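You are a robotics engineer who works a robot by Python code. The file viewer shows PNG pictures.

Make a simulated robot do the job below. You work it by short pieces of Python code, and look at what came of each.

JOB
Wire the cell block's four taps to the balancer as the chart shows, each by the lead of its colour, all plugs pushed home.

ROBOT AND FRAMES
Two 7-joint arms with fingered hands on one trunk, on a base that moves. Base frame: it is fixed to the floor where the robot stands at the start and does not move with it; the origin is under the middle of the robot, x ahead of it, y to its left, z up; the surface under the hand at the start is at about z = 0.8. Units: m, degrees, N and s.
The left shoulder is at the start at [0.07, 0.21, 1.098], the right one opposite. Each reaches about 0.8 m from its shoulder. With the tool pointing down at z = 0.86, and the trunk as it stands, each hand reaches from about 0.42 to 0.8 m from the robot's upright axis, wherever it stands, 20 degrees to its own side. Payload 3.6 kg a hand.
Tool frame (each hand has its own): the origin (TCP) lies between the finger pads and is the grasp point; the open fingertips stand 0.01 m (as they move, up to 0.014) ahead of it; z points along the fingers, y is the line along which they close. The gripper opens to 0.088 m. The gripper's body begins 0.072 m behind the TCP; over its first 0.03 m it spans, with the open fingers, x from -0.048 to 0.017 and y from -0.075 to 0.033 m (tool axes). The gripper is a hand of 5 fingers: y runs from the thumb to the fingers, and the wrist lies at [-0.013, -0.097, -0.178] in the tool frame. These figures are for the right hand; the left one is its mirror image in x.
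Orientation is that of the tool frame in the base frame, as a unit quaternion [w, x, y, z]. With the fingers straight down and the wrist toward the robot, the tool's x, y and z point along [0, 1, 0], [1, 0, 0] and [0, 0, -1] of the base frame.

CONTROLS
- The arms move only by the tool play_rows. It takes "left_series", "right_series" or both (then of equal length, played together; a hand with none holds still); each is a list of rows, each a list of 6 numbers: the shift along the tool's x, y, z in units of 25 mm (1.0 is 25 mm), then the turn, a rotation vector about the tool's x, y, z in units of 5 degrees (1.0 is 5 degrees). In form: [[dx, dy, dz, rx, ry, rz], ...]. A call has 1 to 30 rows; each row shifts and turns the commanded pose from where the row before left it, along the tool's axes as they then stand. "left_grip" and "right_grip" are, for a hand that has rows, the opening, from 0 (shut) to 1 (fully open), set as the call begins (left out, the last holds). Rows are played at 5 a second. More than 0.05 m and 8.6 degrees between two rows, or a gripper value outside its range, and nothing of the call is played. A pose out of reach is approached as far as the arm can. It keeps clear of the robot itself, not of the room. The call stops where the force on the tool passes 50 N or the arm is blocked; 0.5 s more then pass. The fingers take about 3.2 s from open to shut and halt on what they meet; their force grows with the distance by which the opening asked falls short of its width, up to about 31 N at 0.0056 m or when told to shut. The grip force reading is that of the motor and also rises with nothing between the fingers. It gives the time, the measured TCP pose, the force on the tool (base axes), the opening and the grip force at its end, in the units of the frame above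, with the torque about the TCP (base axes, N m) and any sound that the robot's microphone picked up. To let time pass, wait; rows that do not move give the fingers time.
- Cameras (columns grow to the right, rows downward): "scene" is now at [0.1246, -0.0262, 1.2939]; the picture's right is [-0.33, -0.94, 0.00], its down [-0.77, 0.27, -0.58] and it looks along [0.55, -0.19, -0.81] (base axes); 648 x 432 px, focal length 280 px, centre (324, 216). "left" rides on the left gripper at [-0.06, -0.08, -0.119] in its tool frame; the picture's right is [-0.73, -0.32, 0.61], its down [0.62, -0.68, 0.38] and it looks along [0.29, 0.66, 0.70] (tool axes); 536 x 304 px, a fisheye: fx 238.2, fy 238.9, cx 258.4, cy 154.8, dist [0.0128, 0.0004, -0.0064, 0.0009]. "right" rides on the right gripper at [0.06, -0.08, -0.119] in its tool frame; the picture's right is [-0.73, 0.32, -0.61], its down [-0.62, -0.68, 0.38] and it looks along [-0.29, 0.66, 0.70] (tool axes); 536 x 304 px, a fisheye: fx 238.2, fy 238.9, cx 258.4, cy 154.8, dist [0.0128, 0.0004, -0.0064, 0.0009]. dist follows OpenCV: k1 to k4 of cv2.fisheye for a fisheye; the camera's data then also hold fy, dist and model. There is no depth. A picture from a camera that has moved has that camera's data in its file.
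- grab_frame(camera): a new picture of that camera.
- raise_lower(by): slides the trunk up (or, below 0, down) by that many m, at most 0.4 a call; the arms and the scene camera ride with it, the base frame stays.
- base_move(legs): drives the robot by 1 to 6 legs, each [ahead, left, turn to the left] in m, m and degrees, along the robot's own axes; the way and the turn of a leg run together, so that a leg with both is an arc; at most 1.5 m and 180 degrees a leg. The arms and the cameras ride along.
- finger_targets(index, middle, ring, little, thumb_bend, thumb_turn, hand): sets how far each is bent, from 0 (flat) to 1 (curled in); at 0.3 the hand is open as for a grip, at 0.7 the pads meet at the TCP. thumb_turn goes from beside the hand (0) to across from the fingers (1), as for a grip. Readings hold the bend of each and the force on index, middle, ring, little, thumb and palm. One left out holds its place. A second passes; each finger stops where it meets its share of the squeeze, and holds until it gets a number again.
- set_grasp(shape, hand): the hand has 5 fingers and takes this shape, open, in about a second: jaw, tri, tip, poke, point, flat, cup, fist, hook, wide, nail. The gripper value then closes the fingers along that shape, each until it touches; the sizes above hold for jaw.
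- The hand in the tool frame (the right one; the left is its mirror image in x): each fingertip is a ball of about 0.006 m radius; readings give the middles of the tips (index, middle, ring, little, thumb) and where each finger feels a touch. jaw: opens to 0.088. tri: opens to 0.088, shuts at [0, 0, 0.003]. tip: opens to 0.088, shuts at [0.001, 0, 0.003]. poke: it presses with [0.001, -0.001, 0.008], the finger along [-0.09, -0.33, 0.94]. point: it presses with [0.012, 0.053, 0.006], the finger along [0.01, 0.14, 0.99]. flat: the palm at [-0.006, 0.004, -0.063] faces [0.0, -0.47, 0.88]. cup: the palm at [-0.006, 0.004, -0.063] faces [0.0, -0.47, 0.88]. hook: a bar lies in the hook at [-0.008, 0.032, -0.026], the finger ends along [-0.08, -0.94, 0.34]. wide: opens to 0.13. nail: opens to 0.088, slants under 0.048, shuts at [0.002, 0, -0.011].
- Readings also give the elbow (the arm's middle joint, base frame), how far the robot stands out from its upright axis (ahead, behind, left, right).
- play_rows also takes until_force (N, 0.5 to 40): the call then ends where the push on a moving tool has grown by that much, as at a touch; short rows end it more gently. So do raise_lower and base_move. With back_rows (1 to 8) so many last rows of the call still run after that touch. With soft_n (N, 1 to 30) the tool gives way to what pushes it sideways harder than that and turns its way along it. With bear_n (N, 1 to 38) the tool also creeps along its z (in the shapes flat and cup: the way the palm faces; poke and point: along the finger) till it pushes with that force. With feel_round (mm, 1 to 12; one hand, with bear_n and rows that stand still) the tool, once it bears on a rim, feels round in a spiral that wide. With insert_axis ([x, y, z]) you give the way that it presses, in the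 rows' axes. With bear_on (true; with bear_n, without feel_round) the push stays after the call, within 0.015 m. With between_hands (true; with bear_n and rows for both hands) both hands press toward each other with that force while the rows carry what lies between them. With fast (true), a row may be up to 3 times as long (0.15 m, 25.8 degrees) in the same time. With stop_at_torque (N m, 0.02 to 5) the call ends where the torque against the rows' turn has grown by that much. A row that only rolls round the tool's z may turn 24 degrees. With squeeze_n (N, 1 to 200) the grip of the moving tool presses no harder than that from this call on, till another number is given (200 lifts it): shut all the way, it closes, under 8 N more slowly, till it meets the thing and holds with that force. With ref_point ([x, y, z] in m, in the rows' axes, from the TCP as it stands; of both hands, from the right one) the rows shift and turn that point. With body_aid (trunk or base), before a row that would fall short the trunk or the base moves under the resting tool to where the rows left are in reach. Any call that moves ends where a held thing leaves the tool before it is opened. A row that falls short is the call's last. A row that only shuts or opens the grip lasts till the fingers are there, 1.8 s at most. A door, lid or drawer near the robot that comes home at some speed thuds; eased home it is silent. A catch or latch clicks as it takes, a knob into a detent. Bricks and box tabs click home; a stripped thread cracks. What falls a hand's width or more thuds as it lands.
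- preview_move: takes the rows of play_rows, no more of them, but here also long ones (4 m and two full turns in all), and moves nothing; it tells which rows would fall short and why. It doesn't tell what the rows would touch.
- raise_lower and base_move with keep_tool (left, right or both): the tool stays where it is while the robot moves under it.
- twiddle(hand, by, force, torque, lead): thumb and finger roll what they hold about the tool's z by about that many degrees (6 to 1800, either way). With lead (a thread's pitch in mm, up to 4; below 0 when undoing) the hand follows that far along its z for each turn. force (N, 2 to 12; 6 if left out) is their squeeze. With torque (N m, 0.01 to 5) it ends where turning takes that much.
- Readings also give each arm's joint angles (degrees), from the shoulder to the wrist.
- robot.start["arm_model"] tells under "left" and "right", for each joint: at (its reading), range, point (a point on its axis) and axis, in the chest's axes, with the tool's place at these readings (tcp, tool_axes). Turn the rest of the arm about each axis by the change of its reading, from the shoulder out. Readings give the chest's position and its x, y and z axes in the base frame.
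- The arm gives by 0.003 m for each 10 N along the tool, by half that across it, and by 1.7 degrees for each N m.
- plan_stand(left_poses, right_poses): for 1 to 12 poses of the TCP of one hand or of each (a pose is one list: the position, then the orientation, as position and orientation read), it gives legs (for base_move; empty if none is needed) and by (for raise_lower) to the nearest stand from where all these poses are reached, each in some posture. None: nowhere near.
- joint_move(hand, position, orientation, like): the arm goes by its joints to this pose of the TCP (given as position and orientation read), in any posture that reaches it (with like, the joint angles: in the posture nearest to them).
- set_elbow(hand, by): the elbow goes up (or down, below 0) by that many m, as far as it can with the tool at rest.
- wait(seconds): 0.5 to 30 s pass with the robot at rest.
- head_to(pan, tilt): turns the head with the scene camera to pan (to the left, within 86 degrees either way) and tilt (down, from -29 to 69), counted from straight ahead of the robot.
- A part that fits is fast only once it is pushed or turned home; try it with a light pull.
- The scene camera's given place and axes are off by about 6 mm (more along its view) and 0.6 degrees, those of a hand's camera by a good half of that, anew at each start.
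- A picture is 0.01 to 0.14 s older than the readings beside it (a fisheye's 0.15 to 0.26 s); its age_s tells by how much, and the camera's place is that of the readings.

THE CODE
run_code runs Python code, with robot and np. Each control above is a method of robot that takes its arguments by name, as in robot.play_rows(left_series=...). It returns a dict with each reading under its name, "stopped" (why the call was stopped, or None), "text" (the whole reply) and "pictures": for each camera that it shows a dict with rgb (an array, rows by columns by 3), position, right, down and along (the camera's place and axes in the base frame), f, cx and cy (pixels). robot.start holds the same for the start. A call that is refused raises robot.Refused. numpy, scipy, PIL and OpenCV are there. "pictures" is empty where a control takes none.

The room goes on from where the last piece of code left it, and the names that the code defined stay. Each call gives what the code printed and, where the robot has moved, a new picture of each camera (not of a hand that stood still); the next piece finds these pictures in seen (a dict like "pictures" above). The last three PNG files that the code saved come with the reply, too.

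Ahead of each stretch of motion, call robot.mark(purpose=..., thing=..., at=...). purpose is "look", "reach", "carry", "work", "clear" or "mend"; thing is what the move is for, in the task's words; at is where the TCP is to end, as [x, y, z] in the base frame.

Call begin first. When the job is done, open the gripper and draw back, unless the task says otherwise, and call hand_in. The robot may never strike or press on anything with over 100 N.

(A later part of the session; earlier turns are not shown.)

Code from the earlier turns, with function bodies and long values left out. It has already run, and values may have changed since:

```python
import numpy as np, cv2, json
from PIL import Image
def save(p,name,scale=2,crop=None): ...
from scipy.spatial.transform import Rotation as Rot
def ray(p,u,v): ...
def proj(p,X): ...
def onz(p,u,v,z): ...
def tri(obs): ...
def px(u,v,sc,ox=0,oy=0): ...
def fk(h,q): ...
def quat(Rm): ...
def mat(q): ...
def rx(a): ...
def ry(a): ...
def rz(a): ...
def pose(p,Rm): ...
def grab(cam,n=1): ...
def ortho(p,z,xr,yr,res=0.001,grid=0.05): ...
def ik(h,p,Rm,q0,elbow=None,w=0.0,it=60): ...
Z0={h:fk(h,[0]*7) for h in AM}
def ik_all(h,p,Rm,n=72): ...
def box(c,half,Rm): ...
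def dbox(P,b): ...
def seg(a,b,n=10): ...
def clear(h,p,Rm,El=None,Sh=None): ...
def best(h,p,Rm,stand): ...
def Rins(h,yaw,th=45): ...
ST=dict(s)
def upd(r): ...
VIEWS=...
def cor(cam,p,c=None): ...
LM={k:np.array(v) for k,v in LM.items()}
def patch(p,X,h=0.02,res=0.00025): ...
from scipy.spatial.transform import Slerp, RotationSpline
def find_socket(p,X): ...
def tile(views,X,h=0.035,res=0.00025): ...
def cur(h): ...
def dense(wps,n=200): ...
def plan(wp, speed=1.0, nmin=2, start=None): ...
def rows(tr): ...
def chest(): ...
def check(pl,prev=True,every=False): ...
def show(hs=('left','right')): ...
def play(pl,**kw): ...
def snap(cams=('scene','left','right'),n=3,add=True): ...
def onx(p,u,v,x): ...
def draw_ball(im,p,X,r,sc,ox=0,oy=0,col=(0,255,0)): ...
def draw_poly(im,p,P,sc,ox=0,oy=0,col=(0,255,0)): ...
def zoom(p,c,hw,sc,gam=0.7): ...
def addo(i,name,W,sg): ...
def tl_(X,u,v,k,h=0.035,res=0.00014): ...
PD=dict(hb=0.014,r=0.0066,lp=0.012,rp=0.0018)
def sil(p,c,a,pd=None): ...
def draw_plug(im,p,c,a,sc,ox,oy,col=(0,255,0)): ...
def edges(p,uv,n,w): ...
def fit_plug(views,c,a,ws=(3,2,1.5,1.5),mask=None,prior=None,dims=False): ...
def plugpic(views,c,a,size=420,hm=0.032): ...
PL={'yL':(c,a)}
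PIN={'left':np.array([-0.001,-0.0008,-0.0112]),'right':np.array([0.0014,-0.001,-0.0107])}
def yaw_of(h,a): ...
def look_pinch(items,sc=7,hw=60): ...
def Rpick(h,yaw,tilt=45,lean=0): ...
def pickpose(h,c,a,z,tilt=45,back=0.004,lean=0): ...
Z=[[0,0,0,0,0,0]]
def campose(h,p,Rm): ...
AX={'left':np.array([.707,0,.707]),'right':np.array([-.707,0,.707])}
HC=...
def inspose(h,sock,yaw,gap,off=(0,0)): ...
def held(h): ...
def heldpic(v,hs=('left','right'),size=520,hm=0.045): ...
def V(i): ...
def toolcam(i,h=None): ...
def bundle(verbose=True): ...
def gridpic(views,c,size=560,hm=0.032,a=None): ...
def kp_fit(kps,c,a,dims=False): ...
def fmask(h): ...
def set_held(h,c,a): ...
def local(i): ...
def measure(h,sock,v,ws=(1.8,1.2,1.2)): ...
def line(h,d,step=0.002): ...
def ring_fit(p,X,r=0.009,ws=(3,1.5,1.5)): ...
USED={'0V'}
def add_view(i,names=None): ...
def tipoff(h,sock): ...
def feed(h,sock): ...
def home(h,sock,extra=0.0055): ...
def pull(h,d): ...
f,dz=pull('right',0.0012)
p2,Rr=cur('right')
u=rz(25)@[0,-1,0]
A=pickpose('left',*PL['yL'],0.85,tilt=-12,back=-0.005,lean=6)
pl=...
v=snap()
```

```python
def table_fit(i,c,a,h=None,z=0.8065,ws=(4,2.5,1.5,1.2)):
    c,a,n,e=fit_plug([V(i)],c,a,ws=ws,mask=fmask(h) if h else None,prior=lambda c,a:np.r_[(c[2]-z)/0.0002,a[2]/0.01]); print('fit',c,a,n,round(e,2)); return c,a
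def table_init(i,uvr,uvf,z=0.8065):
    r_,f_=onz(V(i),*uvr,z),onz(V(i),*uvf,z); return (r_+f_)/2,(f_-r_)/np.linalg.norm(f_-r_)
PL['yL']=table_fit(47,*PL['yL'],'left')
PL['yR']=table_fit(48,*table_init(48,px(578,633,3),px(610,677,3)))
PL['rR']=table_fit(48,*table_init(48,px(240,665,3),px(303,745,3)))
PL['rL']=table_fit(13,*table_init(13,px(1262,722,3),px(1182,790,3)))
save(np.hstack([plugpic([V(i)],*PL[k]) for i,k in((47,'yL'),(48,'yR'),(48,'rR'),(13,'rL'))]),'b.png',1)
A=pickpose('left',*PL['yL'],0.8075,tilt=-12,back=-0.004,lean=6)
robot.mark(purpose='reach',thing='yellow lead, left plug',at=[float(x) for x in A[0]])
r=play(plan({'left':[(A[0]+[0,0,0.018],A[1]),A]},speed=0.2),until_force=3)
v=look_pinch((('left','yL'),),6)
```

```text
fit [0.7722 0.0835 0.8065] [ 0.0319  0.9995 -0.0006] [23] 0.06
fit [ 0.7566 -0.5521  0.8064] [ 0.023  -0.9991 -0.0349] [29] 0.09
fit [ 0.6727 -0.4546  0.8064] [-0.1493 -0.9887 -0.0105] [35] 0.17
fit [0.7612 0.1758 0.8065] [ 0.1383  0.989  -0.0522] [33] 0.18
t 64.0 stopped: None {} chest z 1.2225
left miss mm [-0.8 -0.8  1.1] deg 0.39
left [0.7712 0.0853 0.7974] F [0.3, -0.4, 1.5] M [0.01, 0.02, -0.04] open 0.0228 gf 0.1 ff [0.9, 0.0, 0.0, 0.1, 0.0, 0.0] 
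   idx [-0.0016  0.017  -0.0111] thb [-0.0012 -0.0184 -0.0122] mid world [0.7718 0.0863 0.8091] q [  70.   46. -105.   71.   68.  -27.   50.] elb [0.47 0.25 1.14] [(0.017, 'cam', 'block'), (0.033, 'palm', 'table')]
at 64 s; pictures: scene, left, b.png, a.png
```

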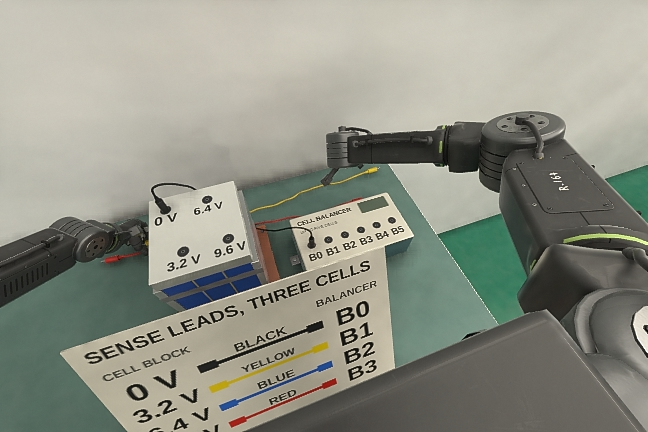

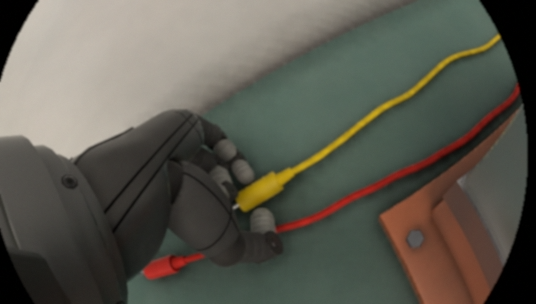

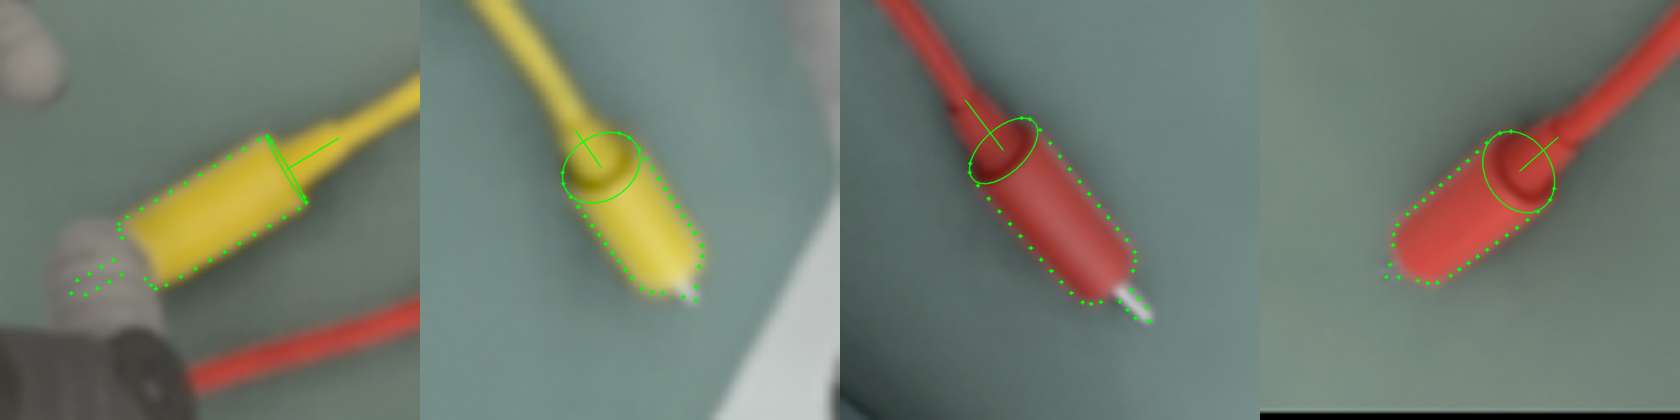

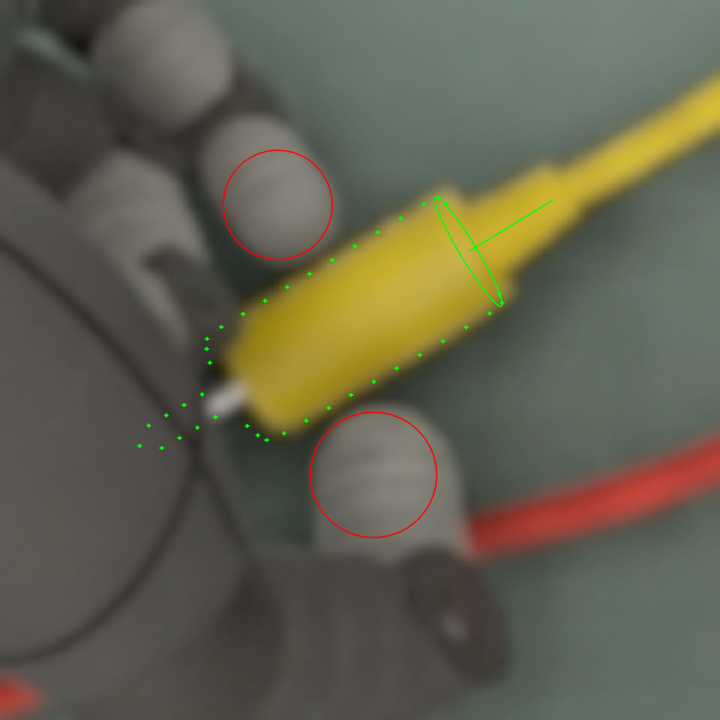

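```python
r=upd(robot.play_rows(left_series=Z,left_grip=0,squeeze_n=10)); show(['left'])
if ST['left_opening']>0.005:
    yw=-12; a1=rz(yw)@[0,1,0]; c1=np.array([0.825,0.182,0.8065]); A=pickpose('left',c1,a1,0.8092,tilt=-12,back=-0.004,lean=6); p1,Rl=cur('left')
    robot.mark(purpose='carry',thing='yellow lead, left plug, out from beside the block',at=[float(x) for x in A[0]])
    sl=Slerp([0,1],Rot.from_matrix([Rl,A[1]]))
    r=play(plan({'left':[(p1+(A[0]-p1)*0.12+[0,0,0.009],sl(0.12).as_matrix()),(p1+(A[0]-p1)*0.85+[0,0,0.008],sl(0.85).as_matrix()),A]},speed=0.45))
v=snap(add=False)
PL['yL']=table_fit(v['left'],c1,a1,'left',z=0.807)
save(plugpic([V(v['left'])],*PL['yL']),'a.png',1)
```

```text
left [0.7713 0.0851 0.797 ] F [0.0, 0.0, -0.4] M [-0.02, 0.02, 0.03] open 0.0086 gf 10.2 ff [7.5, 0.0, 0.0, 0.0, 7.6, 0.0] 
   idx [-0.0032  0.0085 -0.0107] thb [-0.0012 -0.0115 -0.0122] mid world [0.7711 0.0853 0.8088] q [  70.   45. -105.   71.   68.  -27.   50.] elb [0.47 0.25 1.14] [(0.016, 'cam', 'block'), (0.032, 'palm', 'table')]
t 68.5 stopped: None {} chest z 1.223
left miss mm [0.6 0.4 0.1] deg 0.32
left [0.8258 0.1851 0.7981] F [1.0, -1.2, 0.6] M [-0.02, 0.02, 0.0] open 0.0071 gf 10.0 ff [8.7, 0.0, 0.0, 0.0, 8.5, 0.1] 
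   idx [-0.003   0.0082 -0.0099] thb [-0.002  -0.0116 -0.0121] mid world [0.8252 0.1851 0.8095] q [ 63.  28. -76.  13. 115. -45. -37.] elb [0.5  0.17 1.1 ] [(0.021, 'palm', 'wall'), (0.029, 'upper', 'chart')]
fit [0.8232 0.1813 0.8069] [ 0.219   0.9757 -0.0038] [29] 0.12
at 68 s; pictures: scene, left, a.png
```

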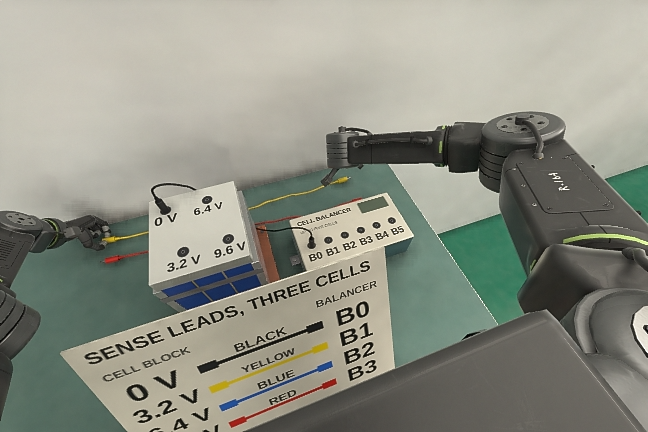

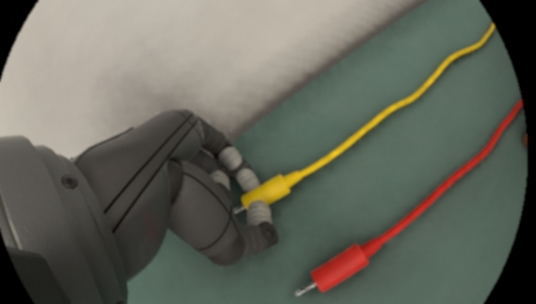

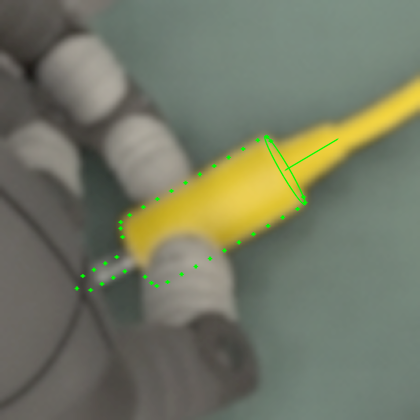

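```python
def color_mask(rgb,col):
    f=rgb.astype(np.float32); R_,G_,B_=f[...,0],f[...,1],f[...,2]
    return {'y':(np.minimum(R_,G_)-B_>45)&(G_>0.7*R_),'r':(R_-G_>45)&(R_>2.3*G_),'b':(B_-R_>50)&(B_-G_>25)}[col]
def find_plug(i,col,X,h,hh=0.07,z=0.8065):
    im,W=patch(V(i),np.array([X[0],X[1],z]),hh,0.0005); m=color_mask(im,col).astype(np.uint8)
    o=cv2.morphologyEx(m,cv2.MORPH_OPEN,cv2.getStructuringElement(cv2.MORPH_ELLIPSE,(21,21))); P=W[o>0]; c=P.mean(0)
    a=np.linalg.svd((P-c)[:,:2],full_matrices=False)[2][0]; a=np.r_[a,0]; rest=W[(m>0)&(o==0)&(np.linalg.norm(W-c,axis=2)<0.04)].mean(0)
    if a@(rest-c)>0: a=-a
    return table_fit(i,c,a,h,z)
PL['yR']=find_plug(v['right'],'y',[0.755,-0.46],'right')
save(np.hstack([plugpic([V(v['right']),V(v['scene'])],*PL['yR']),cv2.resize(VIEWS[v['right']][1]['rgb'],(741,420))]),'a.png',1)
cL,aL=PL['yL']; cR,aR=PL['yR']
pl=plan({'left':[pickpose('left',cL,aL,0.8125,tilt=-3,back=-0.003,lean=5),pickpose('left',cL,aL,0.8125,tilt=25,back=0.002,lean=2),pickpose('left',cL,aL,0.811,tilt=47,back=0.005,lean=0)],
 'right':[pickpose('right',cR,aR,0.875,tilt=40,back=-0.005),pickpose('right',cR,aR,0.835,tilt=45,back=0.005),pickpose('right',cR,aR,0.811,tilt=47,back=0.005)]},speed=0.7)
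check(pl)
```

```text
fit [ 0.7588 -0.4519  0.8065] [-0.0353 -0.9994 -0.0025] [34] 0.09
left 16 rows; end q [ 170.   26.   -1.    2.  161.  -81. -172.] elbow [0.27 0.21 1.5 ] err 1.5186 [((0.015, 1), ('upper', 'chart')), ((0.017, 16), ('cam', 'table')), ((0.021, 0), ('palm', 'wall')), ((0.025, 16), ('palm', 'table'))]
right 16 rows; end q [  66.   21. -106.   58.   18.  -68.   55.] elbow [ 0.46 -0.45  1.09] err 0.0000 [((0.014, 11), ('cam', 'bal')), ((0.017, 16), ('cam', 'table')), ((0.026, 16), ('palm', 'table')), ((0.029, 16), ('wrist', 'bal'))]
every row is in reach
at 68 s; pictures: scene, a.png
```

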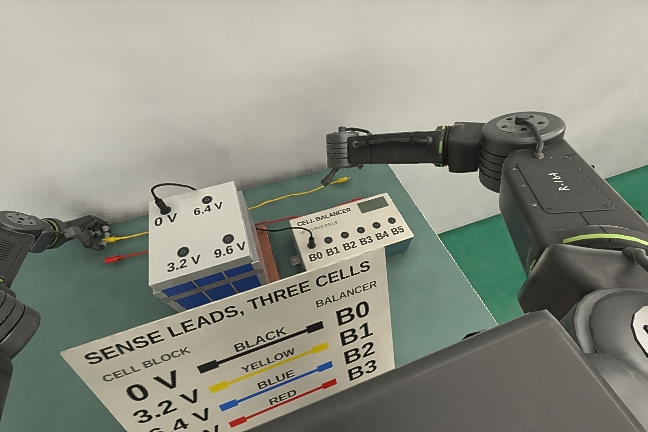

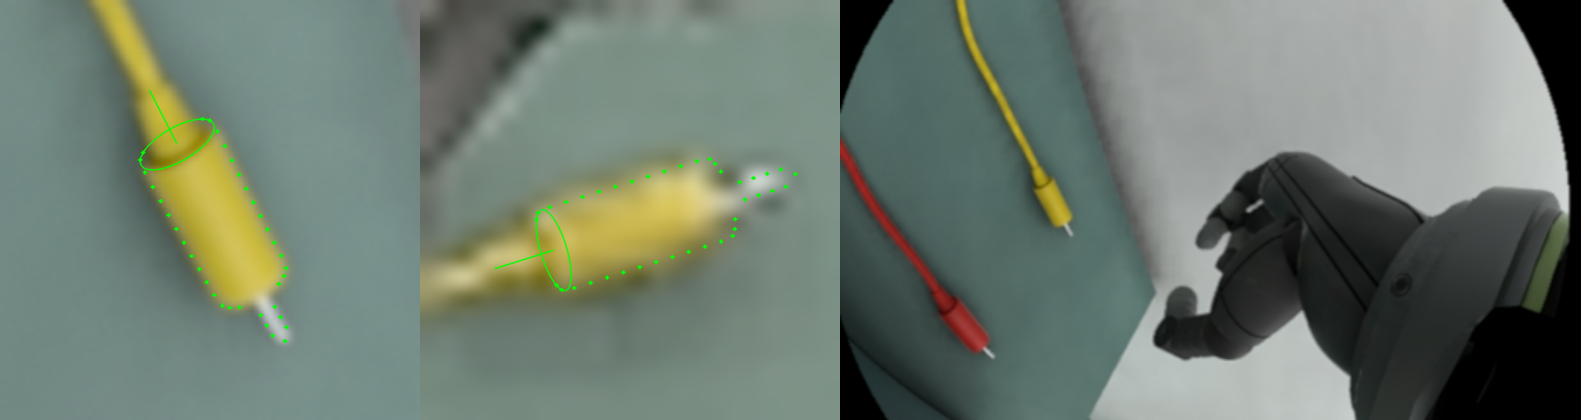

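```python
C,Rc=chest(); stand=(C[0],C[1],-5.5,C[2])
print([(round(q[2]),c[0]) for c,m,q,E in best('left',*pl['left'][-1],stand) if q[5]<0])
robot.mark(purpose='reach',thing='yellow lead, slanted pinch on both plugs',at=[float(x) for x in pl['left'][-1][0]])
r=upd(robot.play_rows(left_series=Z,left_grip=0.023/0.088))
r=play({h:t[:10] for h,t in pl.items()})
C,Rc=chest(); cl=[x for x in clear('left',*cur('left'),np.array(ST['left_elbow']),C+Rc@Z0['left'][2][1]) if x[2]=='chart'][0]; print(cl)
v=snap(('left','right'),add=False)
PL['yL']=table_fit(v['left'],*PL['yL'],'left'); PL['yR']=table_fit(v['right'],*PL['yR'],'right')
save(np.hstack([plugpic([V(v['left'])],*PL['yL']),plugpic([V(v['right'])],*PL['yR'])]),'b.png',1)
if cl[0]>0.025 and np.linalg.norm(PL['yL'][0]-cL)<0.004 and np.linalg.norm(PL['yR'][0]-cR)<0.004:
    cL,aL=PL['yL']; cR,aR=PL['yR']
    r=play(plan({'left':[pickpose('left',cL,aL,0.811,tilt=47,back=0.005)],'right':[pickpose('right',cR,aR,0.811,tilt=47,back=0.005)]},speed=0.6))
    v=look_pinch((('left','yL'),('right','yR')),6)
```

```text
[(2, -0.047), (-7, -0.037), (-16, -0.02), (-25, -0.005), (-35, 0.01), (-45, 0.023), (-56, 0.032), (-68, 0.036), (-80, 0.036), (-92, 0.036), (-104, 0.036), (-116, 0.036), (-127, 0.036), (-138, 0.036), (28, -0.046), (19, -0.043), (10, -0.044)]
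t 72.5 stopped: None {} chest z 1.2225
left miss mm [-0.8  0.  -0.1] deg 0.29
right miss mm [ 0.9  0.  -0.8] deg 0.20
left [0.8235 0.1847 0.8025] F [-1.1, 0.3, -0.2] M [0.03, 0.02, 0.0] open 0.0227 gf 0.0 ff [0.0, 0.1, 0.1, 0.0, 0.1, 0.0] 
   idx [-0.0025  0.0164 -0.01  ] thb [-0.001  -0.0192 -0.0123] mid world [0.8213 0.1793 0.8123] q [  75.   40. -114.   59.   47.  -32.   43.] elb [0.49 0.23 1.14] [(0.031, 'palm', 'wall'), (0.037, 'palm', 'table')]
right [ 0.7606 -0.4556  0.8318] F [-0.3, 0.5, -0.6] M [0.0, -0.01, -0.01] open 0.0254 gf 0.0 ff [0.0, 0.0, 0.0, 0.0, 0.0, 0.1] 
   idx [ 0.0014  0.0187 -0.0098] thb [ 0.0016 -0.0185 -0.012 ] mid world [ 0.761  -0.4469  0.8385] q [  69.   26. -103.   66.   20.  -70.   53.] elb [ 0.45 -0.47  1.11] [(0.016, 'cam', 'bal'), (0.036, 'palm', 'wall')]
(0.087, 'upper', 'chart')
fit [0.8275 0.1798 0.8065] [0.2462 0.9692 0.0084] [33] 0.11
fit [ 0.7577 -0.4504  0.8064] [-0.0058 -0.9999 -0.0134] [32] 0.18
at 73 s; pictures: scene, right, left, b.png
```

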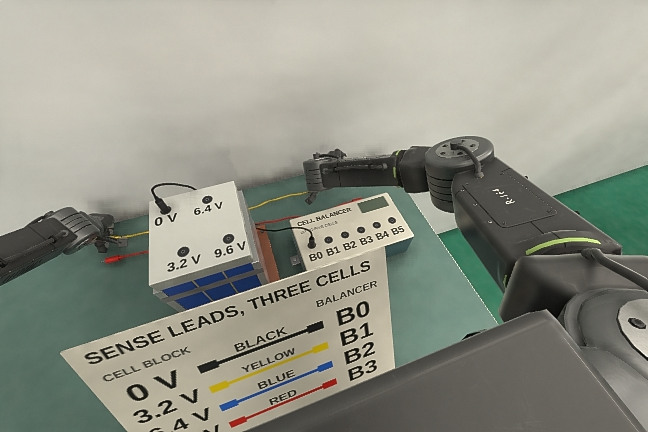

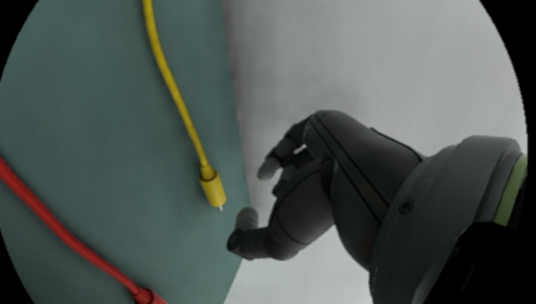

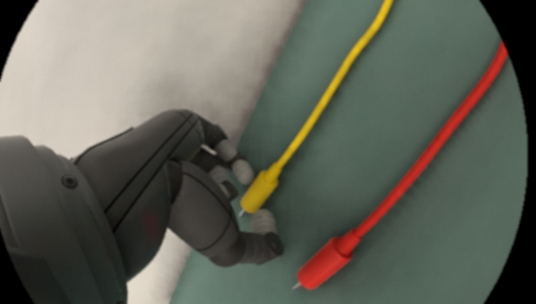

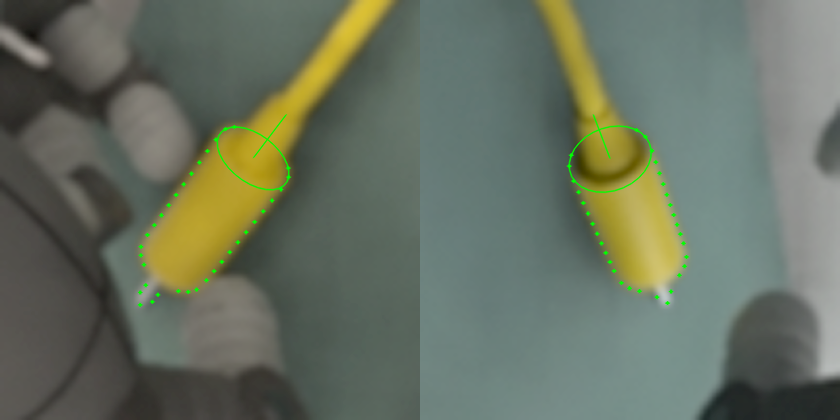

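```python
cL,aL=PL['yL']; cR,aR=PL['yR']; aR=aR+[-0.015,0,0]
r=play(plan({'left':[pickpose('left',cL,aL,0.8115,tilt=44,back=0.005),pickpose('left',cL,aL,0.808,tilt=47,back=0.005)],'right':[pickpose('right',cR,aR,0.814,tilt=47,back=0.005),pickpose('right',cR,aR,0.808,tilt=47,back=0.005)]},speed=0.5))
v=snap(('left','right'),add=False)
ok=True
for h,k in(('left','yL'),('right','yR')):
    PL[k]=table_fit(v[h],*PL[k],h); p,Rm=cur(h); d=p+Rm@PIN[h]-PL[k][0]; a=PL[k][1]; print(h,'back',-d@a,'side',d@np.cross(a,[0,0,1]),'up',d[2]); ok&=0.002<-d@a<0.008 and abs(d[2])<0.003
save(np.hstack([plugpic([V(v['left'])],*PL['yL']),plugpic([V(v['right'])],*PL['yR'])]),'b.png',1)
if ok:
    r=upd(robot.play_rows(left_series=Z,right_series=Z,left_grip=0,right_grip=0,squeeze_n=10)); show()
    v=look_pinch((('left',None),('right',None)),6)
```

```text
t 75.1 stopped: None {} chest z 1.2231
left miss mm [ 1.  -0.2 -0.4] deg 0.18
right miss mm [-0.1  0.6 -0.2] deg 0.60
left [0.8302 0.1832 0.8007] F [0.4, 0.7, 0.1] M [-0.02, 0.01, -0.01] open 0.0227 gf 0.0 ff [0.3, 0.1, 0.0, 0.0, 0.3, 0.0] 
   idx [-0.0025  0.0164 -0.01  ] thb [-0.0009 -0.0183 -0.0122] mid world [0.827  0.1744 0.807 ] q [  72.   32. -120.   59.   19.  -51.   59.] elb [0.5  0.19 1.12] [(0.013, 'cam', 'table'), (0.022, 'palm', 'table')]
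right [ 0.7585 -0.4536  0.8015] F [0.4, -0.1, 0.6] M [0.0, -0.02, 0.02] open 0.0254 gf 0.0 ff [0.0, 0.0, 0.1, 0.0, 0.0, 0.0] 
   idx [ 0.0014  0.0187 -0.0098] thb [ 0.0016 -0.0185 -0.012 ] mid world [ 0.7589 -0.4446  0.8078] q [  65.   22. -104.   59.   17.  -69.   54.] elb [ 0.45 -0.46  1.09] [(0.012, 'cam', 'bal'), (0.013, 'cam', 'table')]
fit [0.8255 0.1796 0.8062] [ 0.2331  0.9724 -0.0052] [21] 0.06
left back 0.00423773540174854 side 0.0027939274482391787 up 0.0013824049687810591
fit [ 0.7572 -0.4491  0.8062] [ 0.0467 -0.9987 -0.0189] [21] 0.06
right back 0.004360504126970064 side -0.0007106842444797627 up 0.0014894096765425413
left [0.8304 0.1832 0.8011] F [0.0, 0.7, 2.7] M [-0.05, 0.01, 0.0] open 0.0086 gf 9.9 ff [7.1, 0.0, 0.1, 0.0, 5.1, 0.0] 
   idx [-0.0032  0.0088 -0.0115] thb [-0.002  -0.0126 -0.0123] mid world [0.826  0.1735 0.8073] q [  72.   32. -119.   59.   19.  -51.   59.] elb [0.5  0.19 1.12] [(0.013, 'cam', 'table'), (0.022, 'palm', 'table')]
right [ 0.7584 -0.4534  0.8014] F [0.0, 0.7, 0.4] M [0.0, 0.0, 0.0] open 0.0075 gf 10.1 ff [8.1, 0.0, 0.0, 0.0, 8.1, 0.0] 
   idx [ 0.0023  0.0079 -0.0093] thb [ 0.0025 -0.0132 -0.0123] mid world [ 0.756  -0.4438  0.807 ] q [  65.   22. -104.   59.   17.  -69.   54.] elb [ 0.45 -0.46  1.09] [(0.012, 'cam', 'bal'), (0.013, 'cam', 'table')]
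at 77 s; pictures: scene, right, left, b.png, a.png
```

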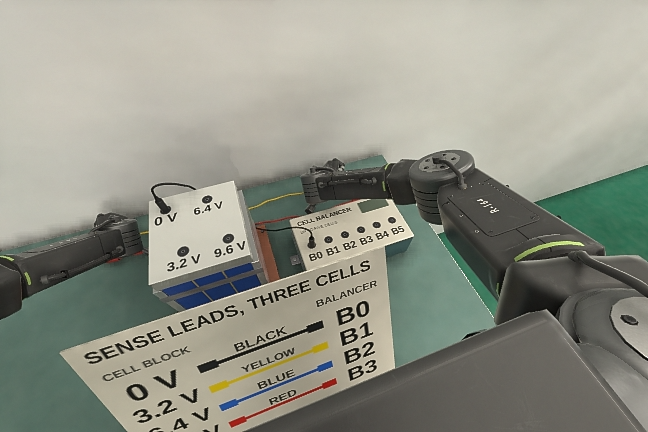

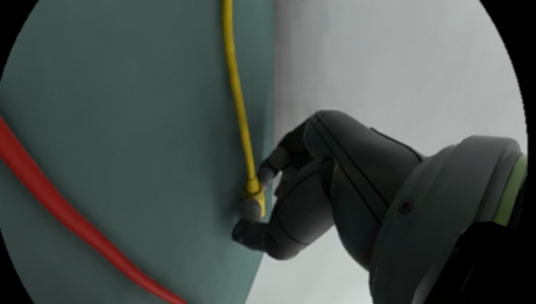

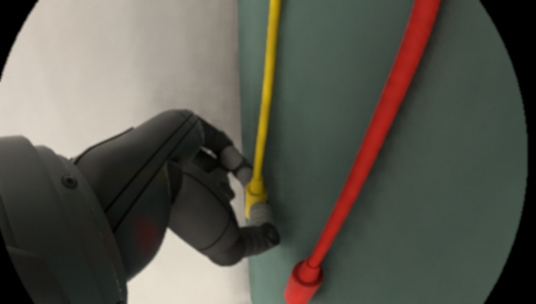

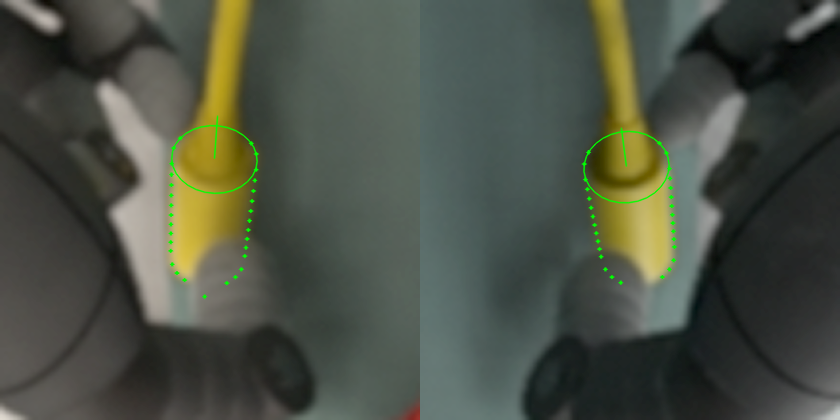

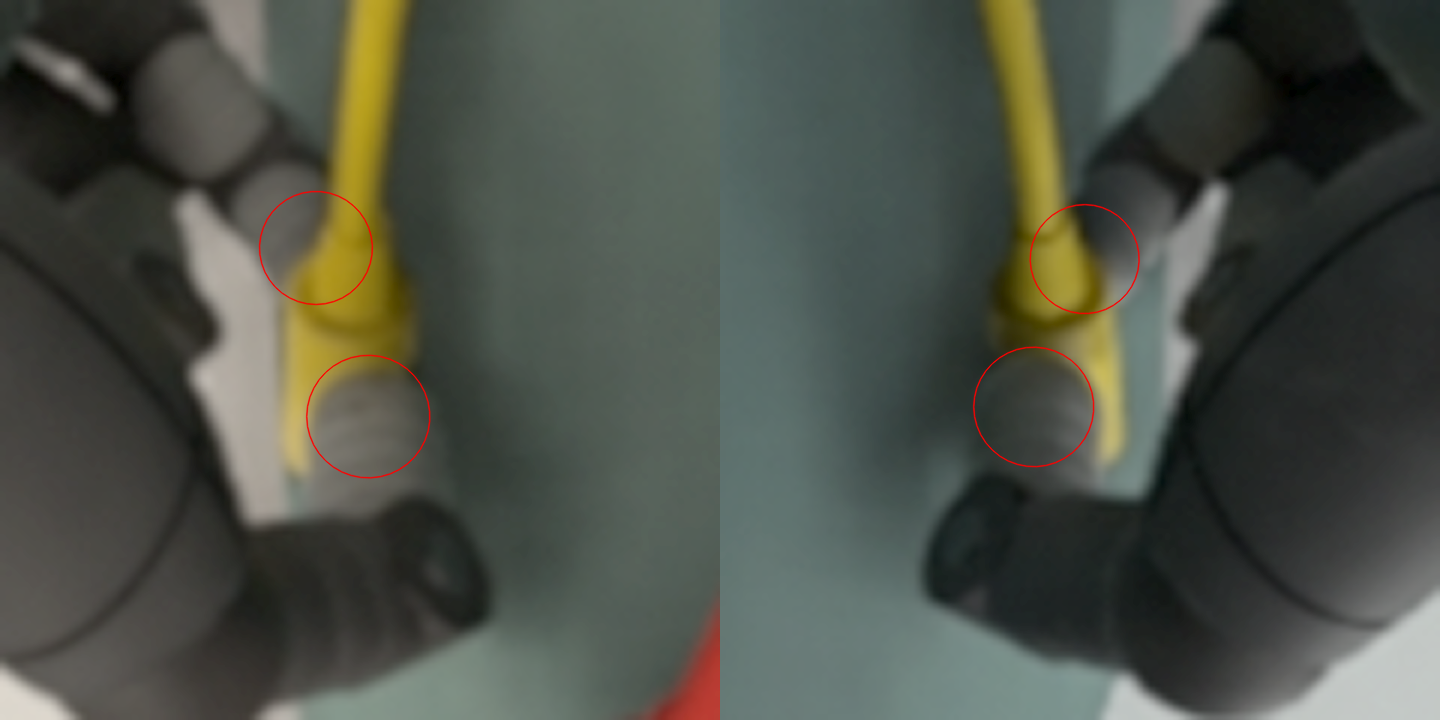

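```python
for h,k in(('left','yL'),('right','yR')):
    c,a=table_fit(v[h],*PL[k],h); set_held(h,c,a)
print(HC,AX)
A=inspose('left','3.2',-28,0.012); B=inspose('right','B1',22,0.085)
(p1,Rl),(p2,Rr)=cur('left'),cur('right')
pl1=plan({'left':[(p1+[-0.003,0,0.06],Rpick('left',-14,44)),([0.79,0.15,1.02],Rpick('left',-15,15)),([0.69,0.04,1.15],Rpick('left',-20,-22)),([0.585,-0.035,1.10],Rpick('left',-26,-42))],
 'right':[(p2+[-0.002,0.012,0.06],Rpick('right',0,44)),([0.74,-0.45,0.99],Rpick('right',3,12)),([0.715,-0.52,1.08],Rpick('right',6,-18)),([0.71,-0.52,1.03],Rpick('right',10,-35))]},speed=0.85)
print([round(np.linalg.norm(a[0]-b[0]),3) for a,b in zip(pl1['left'],pl1['right'])])
check(pl1)
print(proj(campose('right',*B),LM['3.2']+[0,0,.04]),proj(campose('left',*A),LM['B1']+[0,0,.09]))
```

```text
fit [0.8208 0.1822 0.8065] [-0.9283  0.3718  0.0006] [8] 0.07
fit [ 0.7549 -0.4409  0.8064] [ 0.124  -0.9923  0.0009] [15] 0.05
{'left': array([ 0.0017, -0.009 , -0.0061]), 'right': array([ 0.0047, -0.0039, -0.0125])} {'left': array([ 0.0934, -0.991 ,  0.0956]), 'right': array([-0.6716,  0.1521,  0.7251])}
[np.float64(0.641), np.float64(0.638), np.float64(0.633), np.float64(0.629), np.float64(0.628), np.float64(0.626), np.float64(0.622), np.float64(0.618), np.float64(0.613), np.float64(0.607), np.float64(0.602), np.float64(0.598), np.float64(0.596), np.float64(0.593), np.float64(0.591), np.float64(0.587), np.float64(0.581), np.float64(0.573), np.float64(0.561), np.float64(0.548), np.float64(0.536), np.float64(0.525), np.float64(0.516), np.float64(0.509), np.float64(0.506)]
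left 24 rows; end q [ 98.  75. -99. 127. 106. -36.  38.] elbow [0.37 0.35 1.23] err 0.0000 [((0.013, 0), ('cam', 'table')), ((0.022, 0), ('palm', 'table')), ((0.031, 0), ('palm', 'wall')), ((0.038, 0), ('cam', 'block'))]
right 24 rows; end q [ 71.  60. -69.  66. 121. -60. -11.] elbow [ 0.34 -0.61  1.17] err 0.0000 [((0.009, 2), ('cam', 'bal')), ((0.013, 0), ('cam', 'table')), ((0.022, 0), ('palm', 'table')), ((0.024, 0), ('wrist', 'bal'))]
every row is in reach
[93.7823 38.942 ] [430.6566 247.6275]
at 77 s; pictures: scene
```

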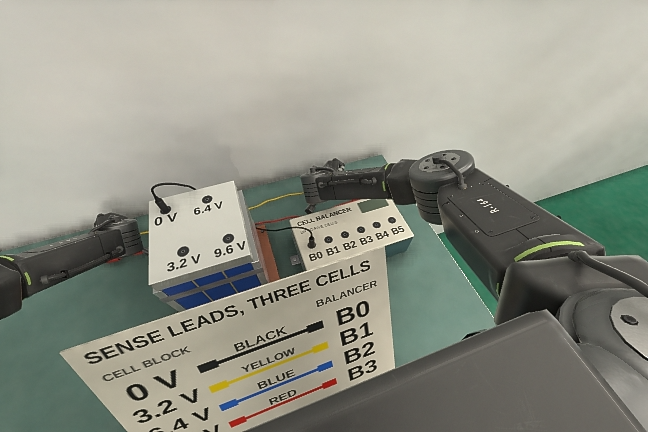

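```python
def nominal(h,th=47,back=0.0045):
    sg=1 if h=='left' else -1; a=np.array([sg*np.sin(np.radians(th)),-0.05,np.cos(np.radians(th))]); AX[h]=a/np.linalg.norm(a); HC[h]=np.array([-0.0027*sg,-0.002,-0.0107])+back*AX[h]
nominal('left');nominal('right')
robot.mark(purpose='carry',thing='yellow lead to 3.2 V and B1',at=[0.569,-0.048,1.04])
pl1=plan({'left':[(p1+[-0.003,0,0.06],Rpick('left',-14,44)),([0.79,0.145,1.02],Rpick('left',-15,15)),([0.69,0.03,1.155],Rpick('left',-20,-22)),([0.585,-0.035,1.10],Rpick('left',-26,-42))],
 'right':[(p2+[0.003,0.014,0.06],Rpick('right',0,44)),([0.74,-0.435,0.99],Rpick('right',3,12)),([0.715,-0.50,1.10],Rpick('right',6,-18)),([0.70,-0.52,1.05],Rpick('right',10,-35))]},speed=0.85)
r=play(pl1)
v=snap(add=False)
save(VIEWS[v['scene']][1],'a.png',4,(60,110,430,300))
```

```text
t 83.0 stopped: None {} chest z 1.2244
left miss mm [-0.6 -2.5 -1.5] deg 0.29
right miss mm [ 2.9 -0.4  1. ] deg 0.26
left [ 0.5844 -0.0375  1.0985] F [0.0, -0.1, 0.1] M [0.02, -0.01, -0.02] open 0.0063 gf 4.9 ff [5.0, 0.1, 0.0, 0.1, 5.0, 0.0] 
   idx [-0.0029  0.0077 -0.0097] thb [-0.0036 -0.013  -0.0117] mid world [ 0.5841 -0.0321  1.1086] q [ 95.  75. -95. 127. 104. -36.  39.] elb [0.37 0.35 1.23] [(0.105, 'palm', 'block'), (0.125, 'wrist', 'chart')]
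right [ 0.7029 -0.5204  1.051 ] F [0.9, 0.2, 0.3] M [-0.01, -0.02, 0.01] open 0.0064 gf 10.4 ff [8.9, 0.1, 0.0, 0.0, 8.8, 0.0] 
   idx [ 0.0042  0.0085 -0.0103] thb [ 0.0026 -0.0131 -0.0119] mid world [ 0.7013 -0.5243  1.062 ] q [ 72.  62. -68.  70. 119. -61.  -8.] elb [ 0.33 -0.62  1.18] [(0.074, 'palm', 'wall'), (0.109, 'wrist', 'wall')]
at 83 s; pictures: scene, right, left, a.png
```

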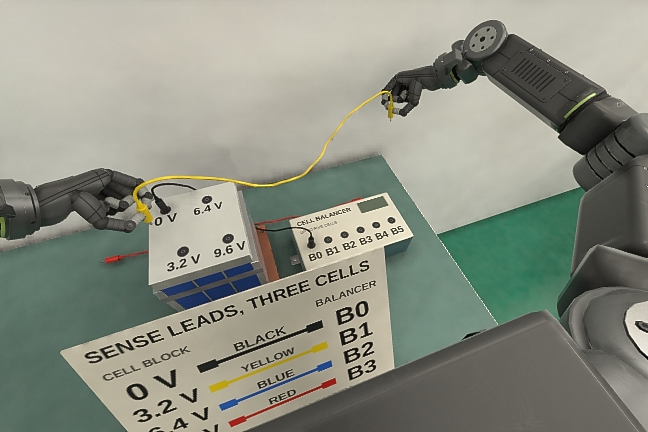

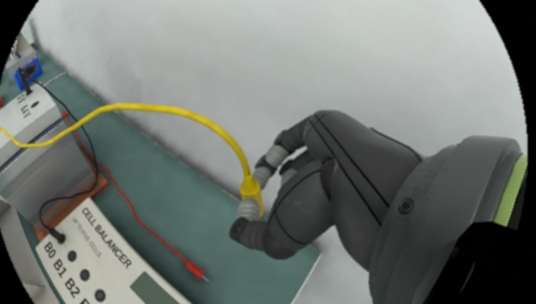

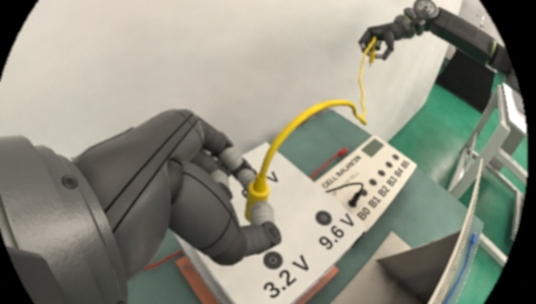

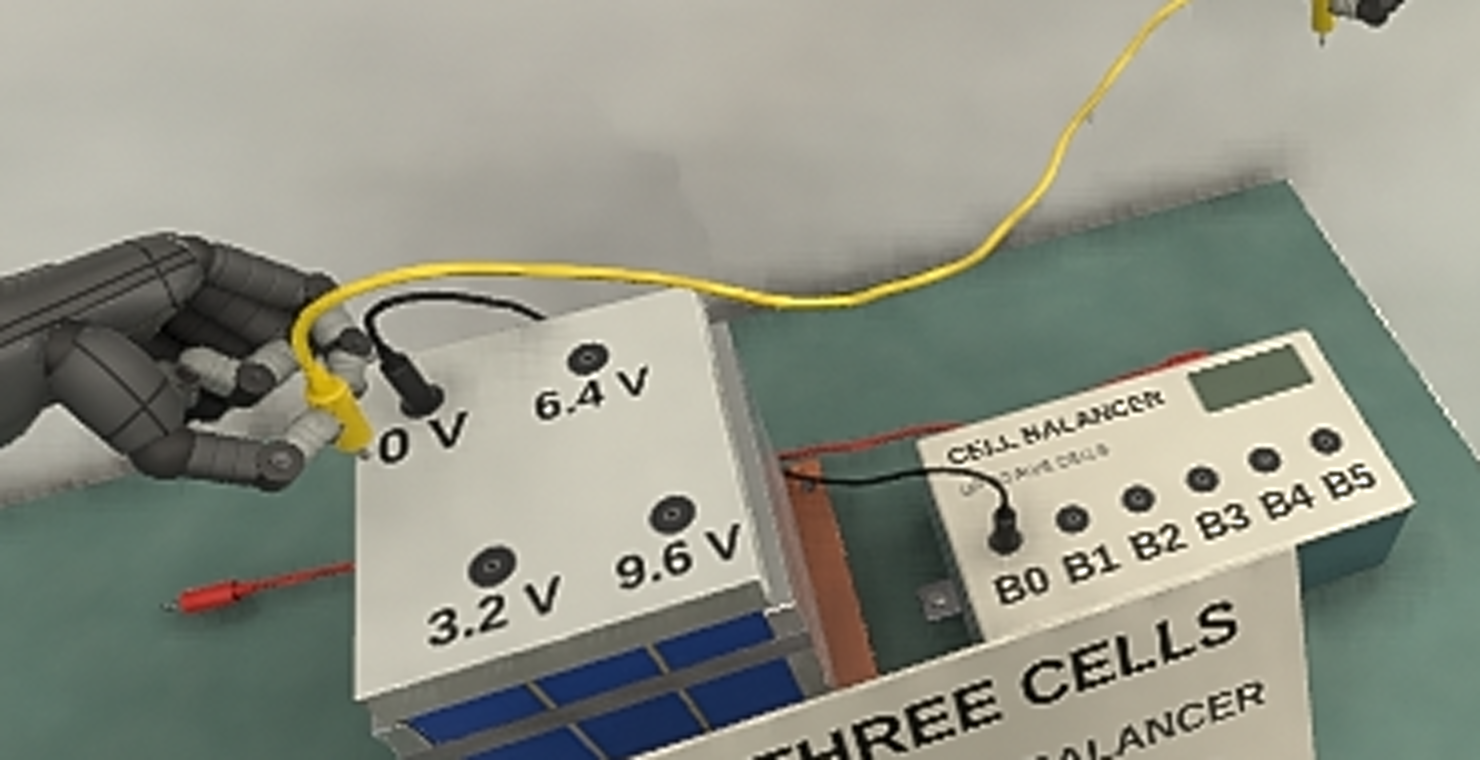

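```python
PD.update(hb=0.0136,r=0.0063,lp=0.0135)
for i in v.values(): add_view(i)
c,a=measure('left','3.2',{k:v[k] for k in('scene','left')},ws=(3,2,1.5,1.2)); iL=np.array(Image.open('a.png'))[560:]; okL=np.linalg.norm(c-held('left')[0])<0.004
if okL: set_held('left',c,a)
c,a=measure('right','B1',v,ws=(3,2,1.5,1.2)); okR=np.linalg.norm(c-held('right')[0])<0.004
if okR: set_held('right',c,a)
print(okL,okR,HC,AX)
A=inspose('left','3.2',-28,0.005); B=inspose('right','B1',22,0.085)
pl=plan({'left':[(A[0]+[0.006,0.002,0.035],A[1]),(A[0]+[0,0,0.012],A[1]),A],'right':[([0.69,-0.41,1.02],Rpick('right',15,-40)),([0.63,-0.325,1.0],Rpick('right',20,-44)),B]},speed=0.6)
check(pl,prev=False); r=play(pl)
v=snap(n=5); cr,ar=measure('right','B1',v); Image.open('a.png').crop((0,560,1680,1120)).save('b.png'); c,a=measure('left','3.2',v)
```

```text
left tip-socket mm [15.1 14.8 70.1] axis [-0.01    0.1267 -0.9919] [22, 17] 0.17 | expected [15.7 12.7 72.5]
right tip-socket mm [ 140.3 -222.   155.6] axis [-0.1709 -0.1608 -0.9721] [25, 22, 12] 0.34 | expected [ 144.9 -224.3  158. ]
True True {'left': array([ 0.0031, -0.0033, -0.0064]), 'right': array([-0.0012, -0.0025, -0.0051])} {'left': array([ 0.7442, -0.0635,  0.665 ]), 'right': array([-0.6619, -0.1951,  0.7238])}
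left 19 rows; end q [ 82.  75. -99. 126. 111. -21.  22.] elbow [0.37 0.35 1.2 ] err 0.0000 [((0.034, 19), ('palm', 'block')), ((0.062, 19), ('wrist', 'block')), ((0.07, 19), ('wrist', 'chart')), ((0.076, 19), ('fore', 'chart'))]
right 19 rows; end q [ 51.  72. -73. 119. 113. -22.  -2.] elbow [ 0.27 -0.64  1.15] err 0.0000 [((0.054, 19), ('cam', 'chart')), ((0.074, 0), ('palm', 'wall')), ((0.095, 19), ('wrist', 'chart')), ((0.109, 0), ('wrist', 'wall'))]
t 87.2 stopped: None {} chest z 1.2224
left miss mm [ 0.5  1.4 -0.5] deg 0.16
right miss mm [-0.7 -0.8 -1.7] deg 0.37
left [ 0.5693 -0.0477  1.0341] F [0.2, -0.3, 0.3] M [0.03, -0.01, -0.02] open 0.007 gf 4.5 ff [4.6, 0.0, 0.1, 0.0, 4.8, 0.0] 
   idx [-0.0029  0.0077 -0.0097] thb [-0.0015 -0.0124 -0.0123] mid world [ 0.5699 -0.0404  1.0429] q [  84.   75. -101.  126.  112.  -21.   20.] elb [0.37 0.35 1.21] [(0.034, 'palm', 'block'), (0.062, 'wrist', 'block')]
right [ 0.5567 -0.3028  0.9805] F [0.4, -1.2, 0.0] M [-0.03, -0.01, 0.02] open 0.0064 gf 9.9 ff [8.9, 0.1, 0.0, 0.0, 8.9, 0.0] 
   idx [ 0.0042  0.0085 -0.0103] thb [ 0.0026 -0.0131 -0.0119] mid world [ 0.5546 -0.3091  0.9903] q [ 51.  72. -74. 120. 115. -22.  -3.] elb [ 0.27 -0.64  1.16] [(0.054, 'cam', 'chart'), (0.096, 'wrist', 'chart')]
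view 62 scene ['6.4', '9.6', 'B2', 'B3', 'B4', 'B5']
view 63 left ['6.4*[ 1.1 -0.4]', '9.6', 'B3', 'B4', 'B5']
view 64 right ['6.4', '9.6', 'B1', 'B2*[-0.3  0.5]']
right tip-socket mm [ 4.2  3.7 84.6] axis [ 0.2045  0.1483 -0.9676] [18, 23, 11] 0.19 | expected [-0.7 -0.7 83.3]
left tip-socket mm [1.4 2.6 3.3] axis [ 0.0298  0.0096 -0.9995] [18, 26, 17] 0.15 | expected [0.5 1.4 4.5]
at 88 s; pictures: scene, right, left, b.png, a.png
```

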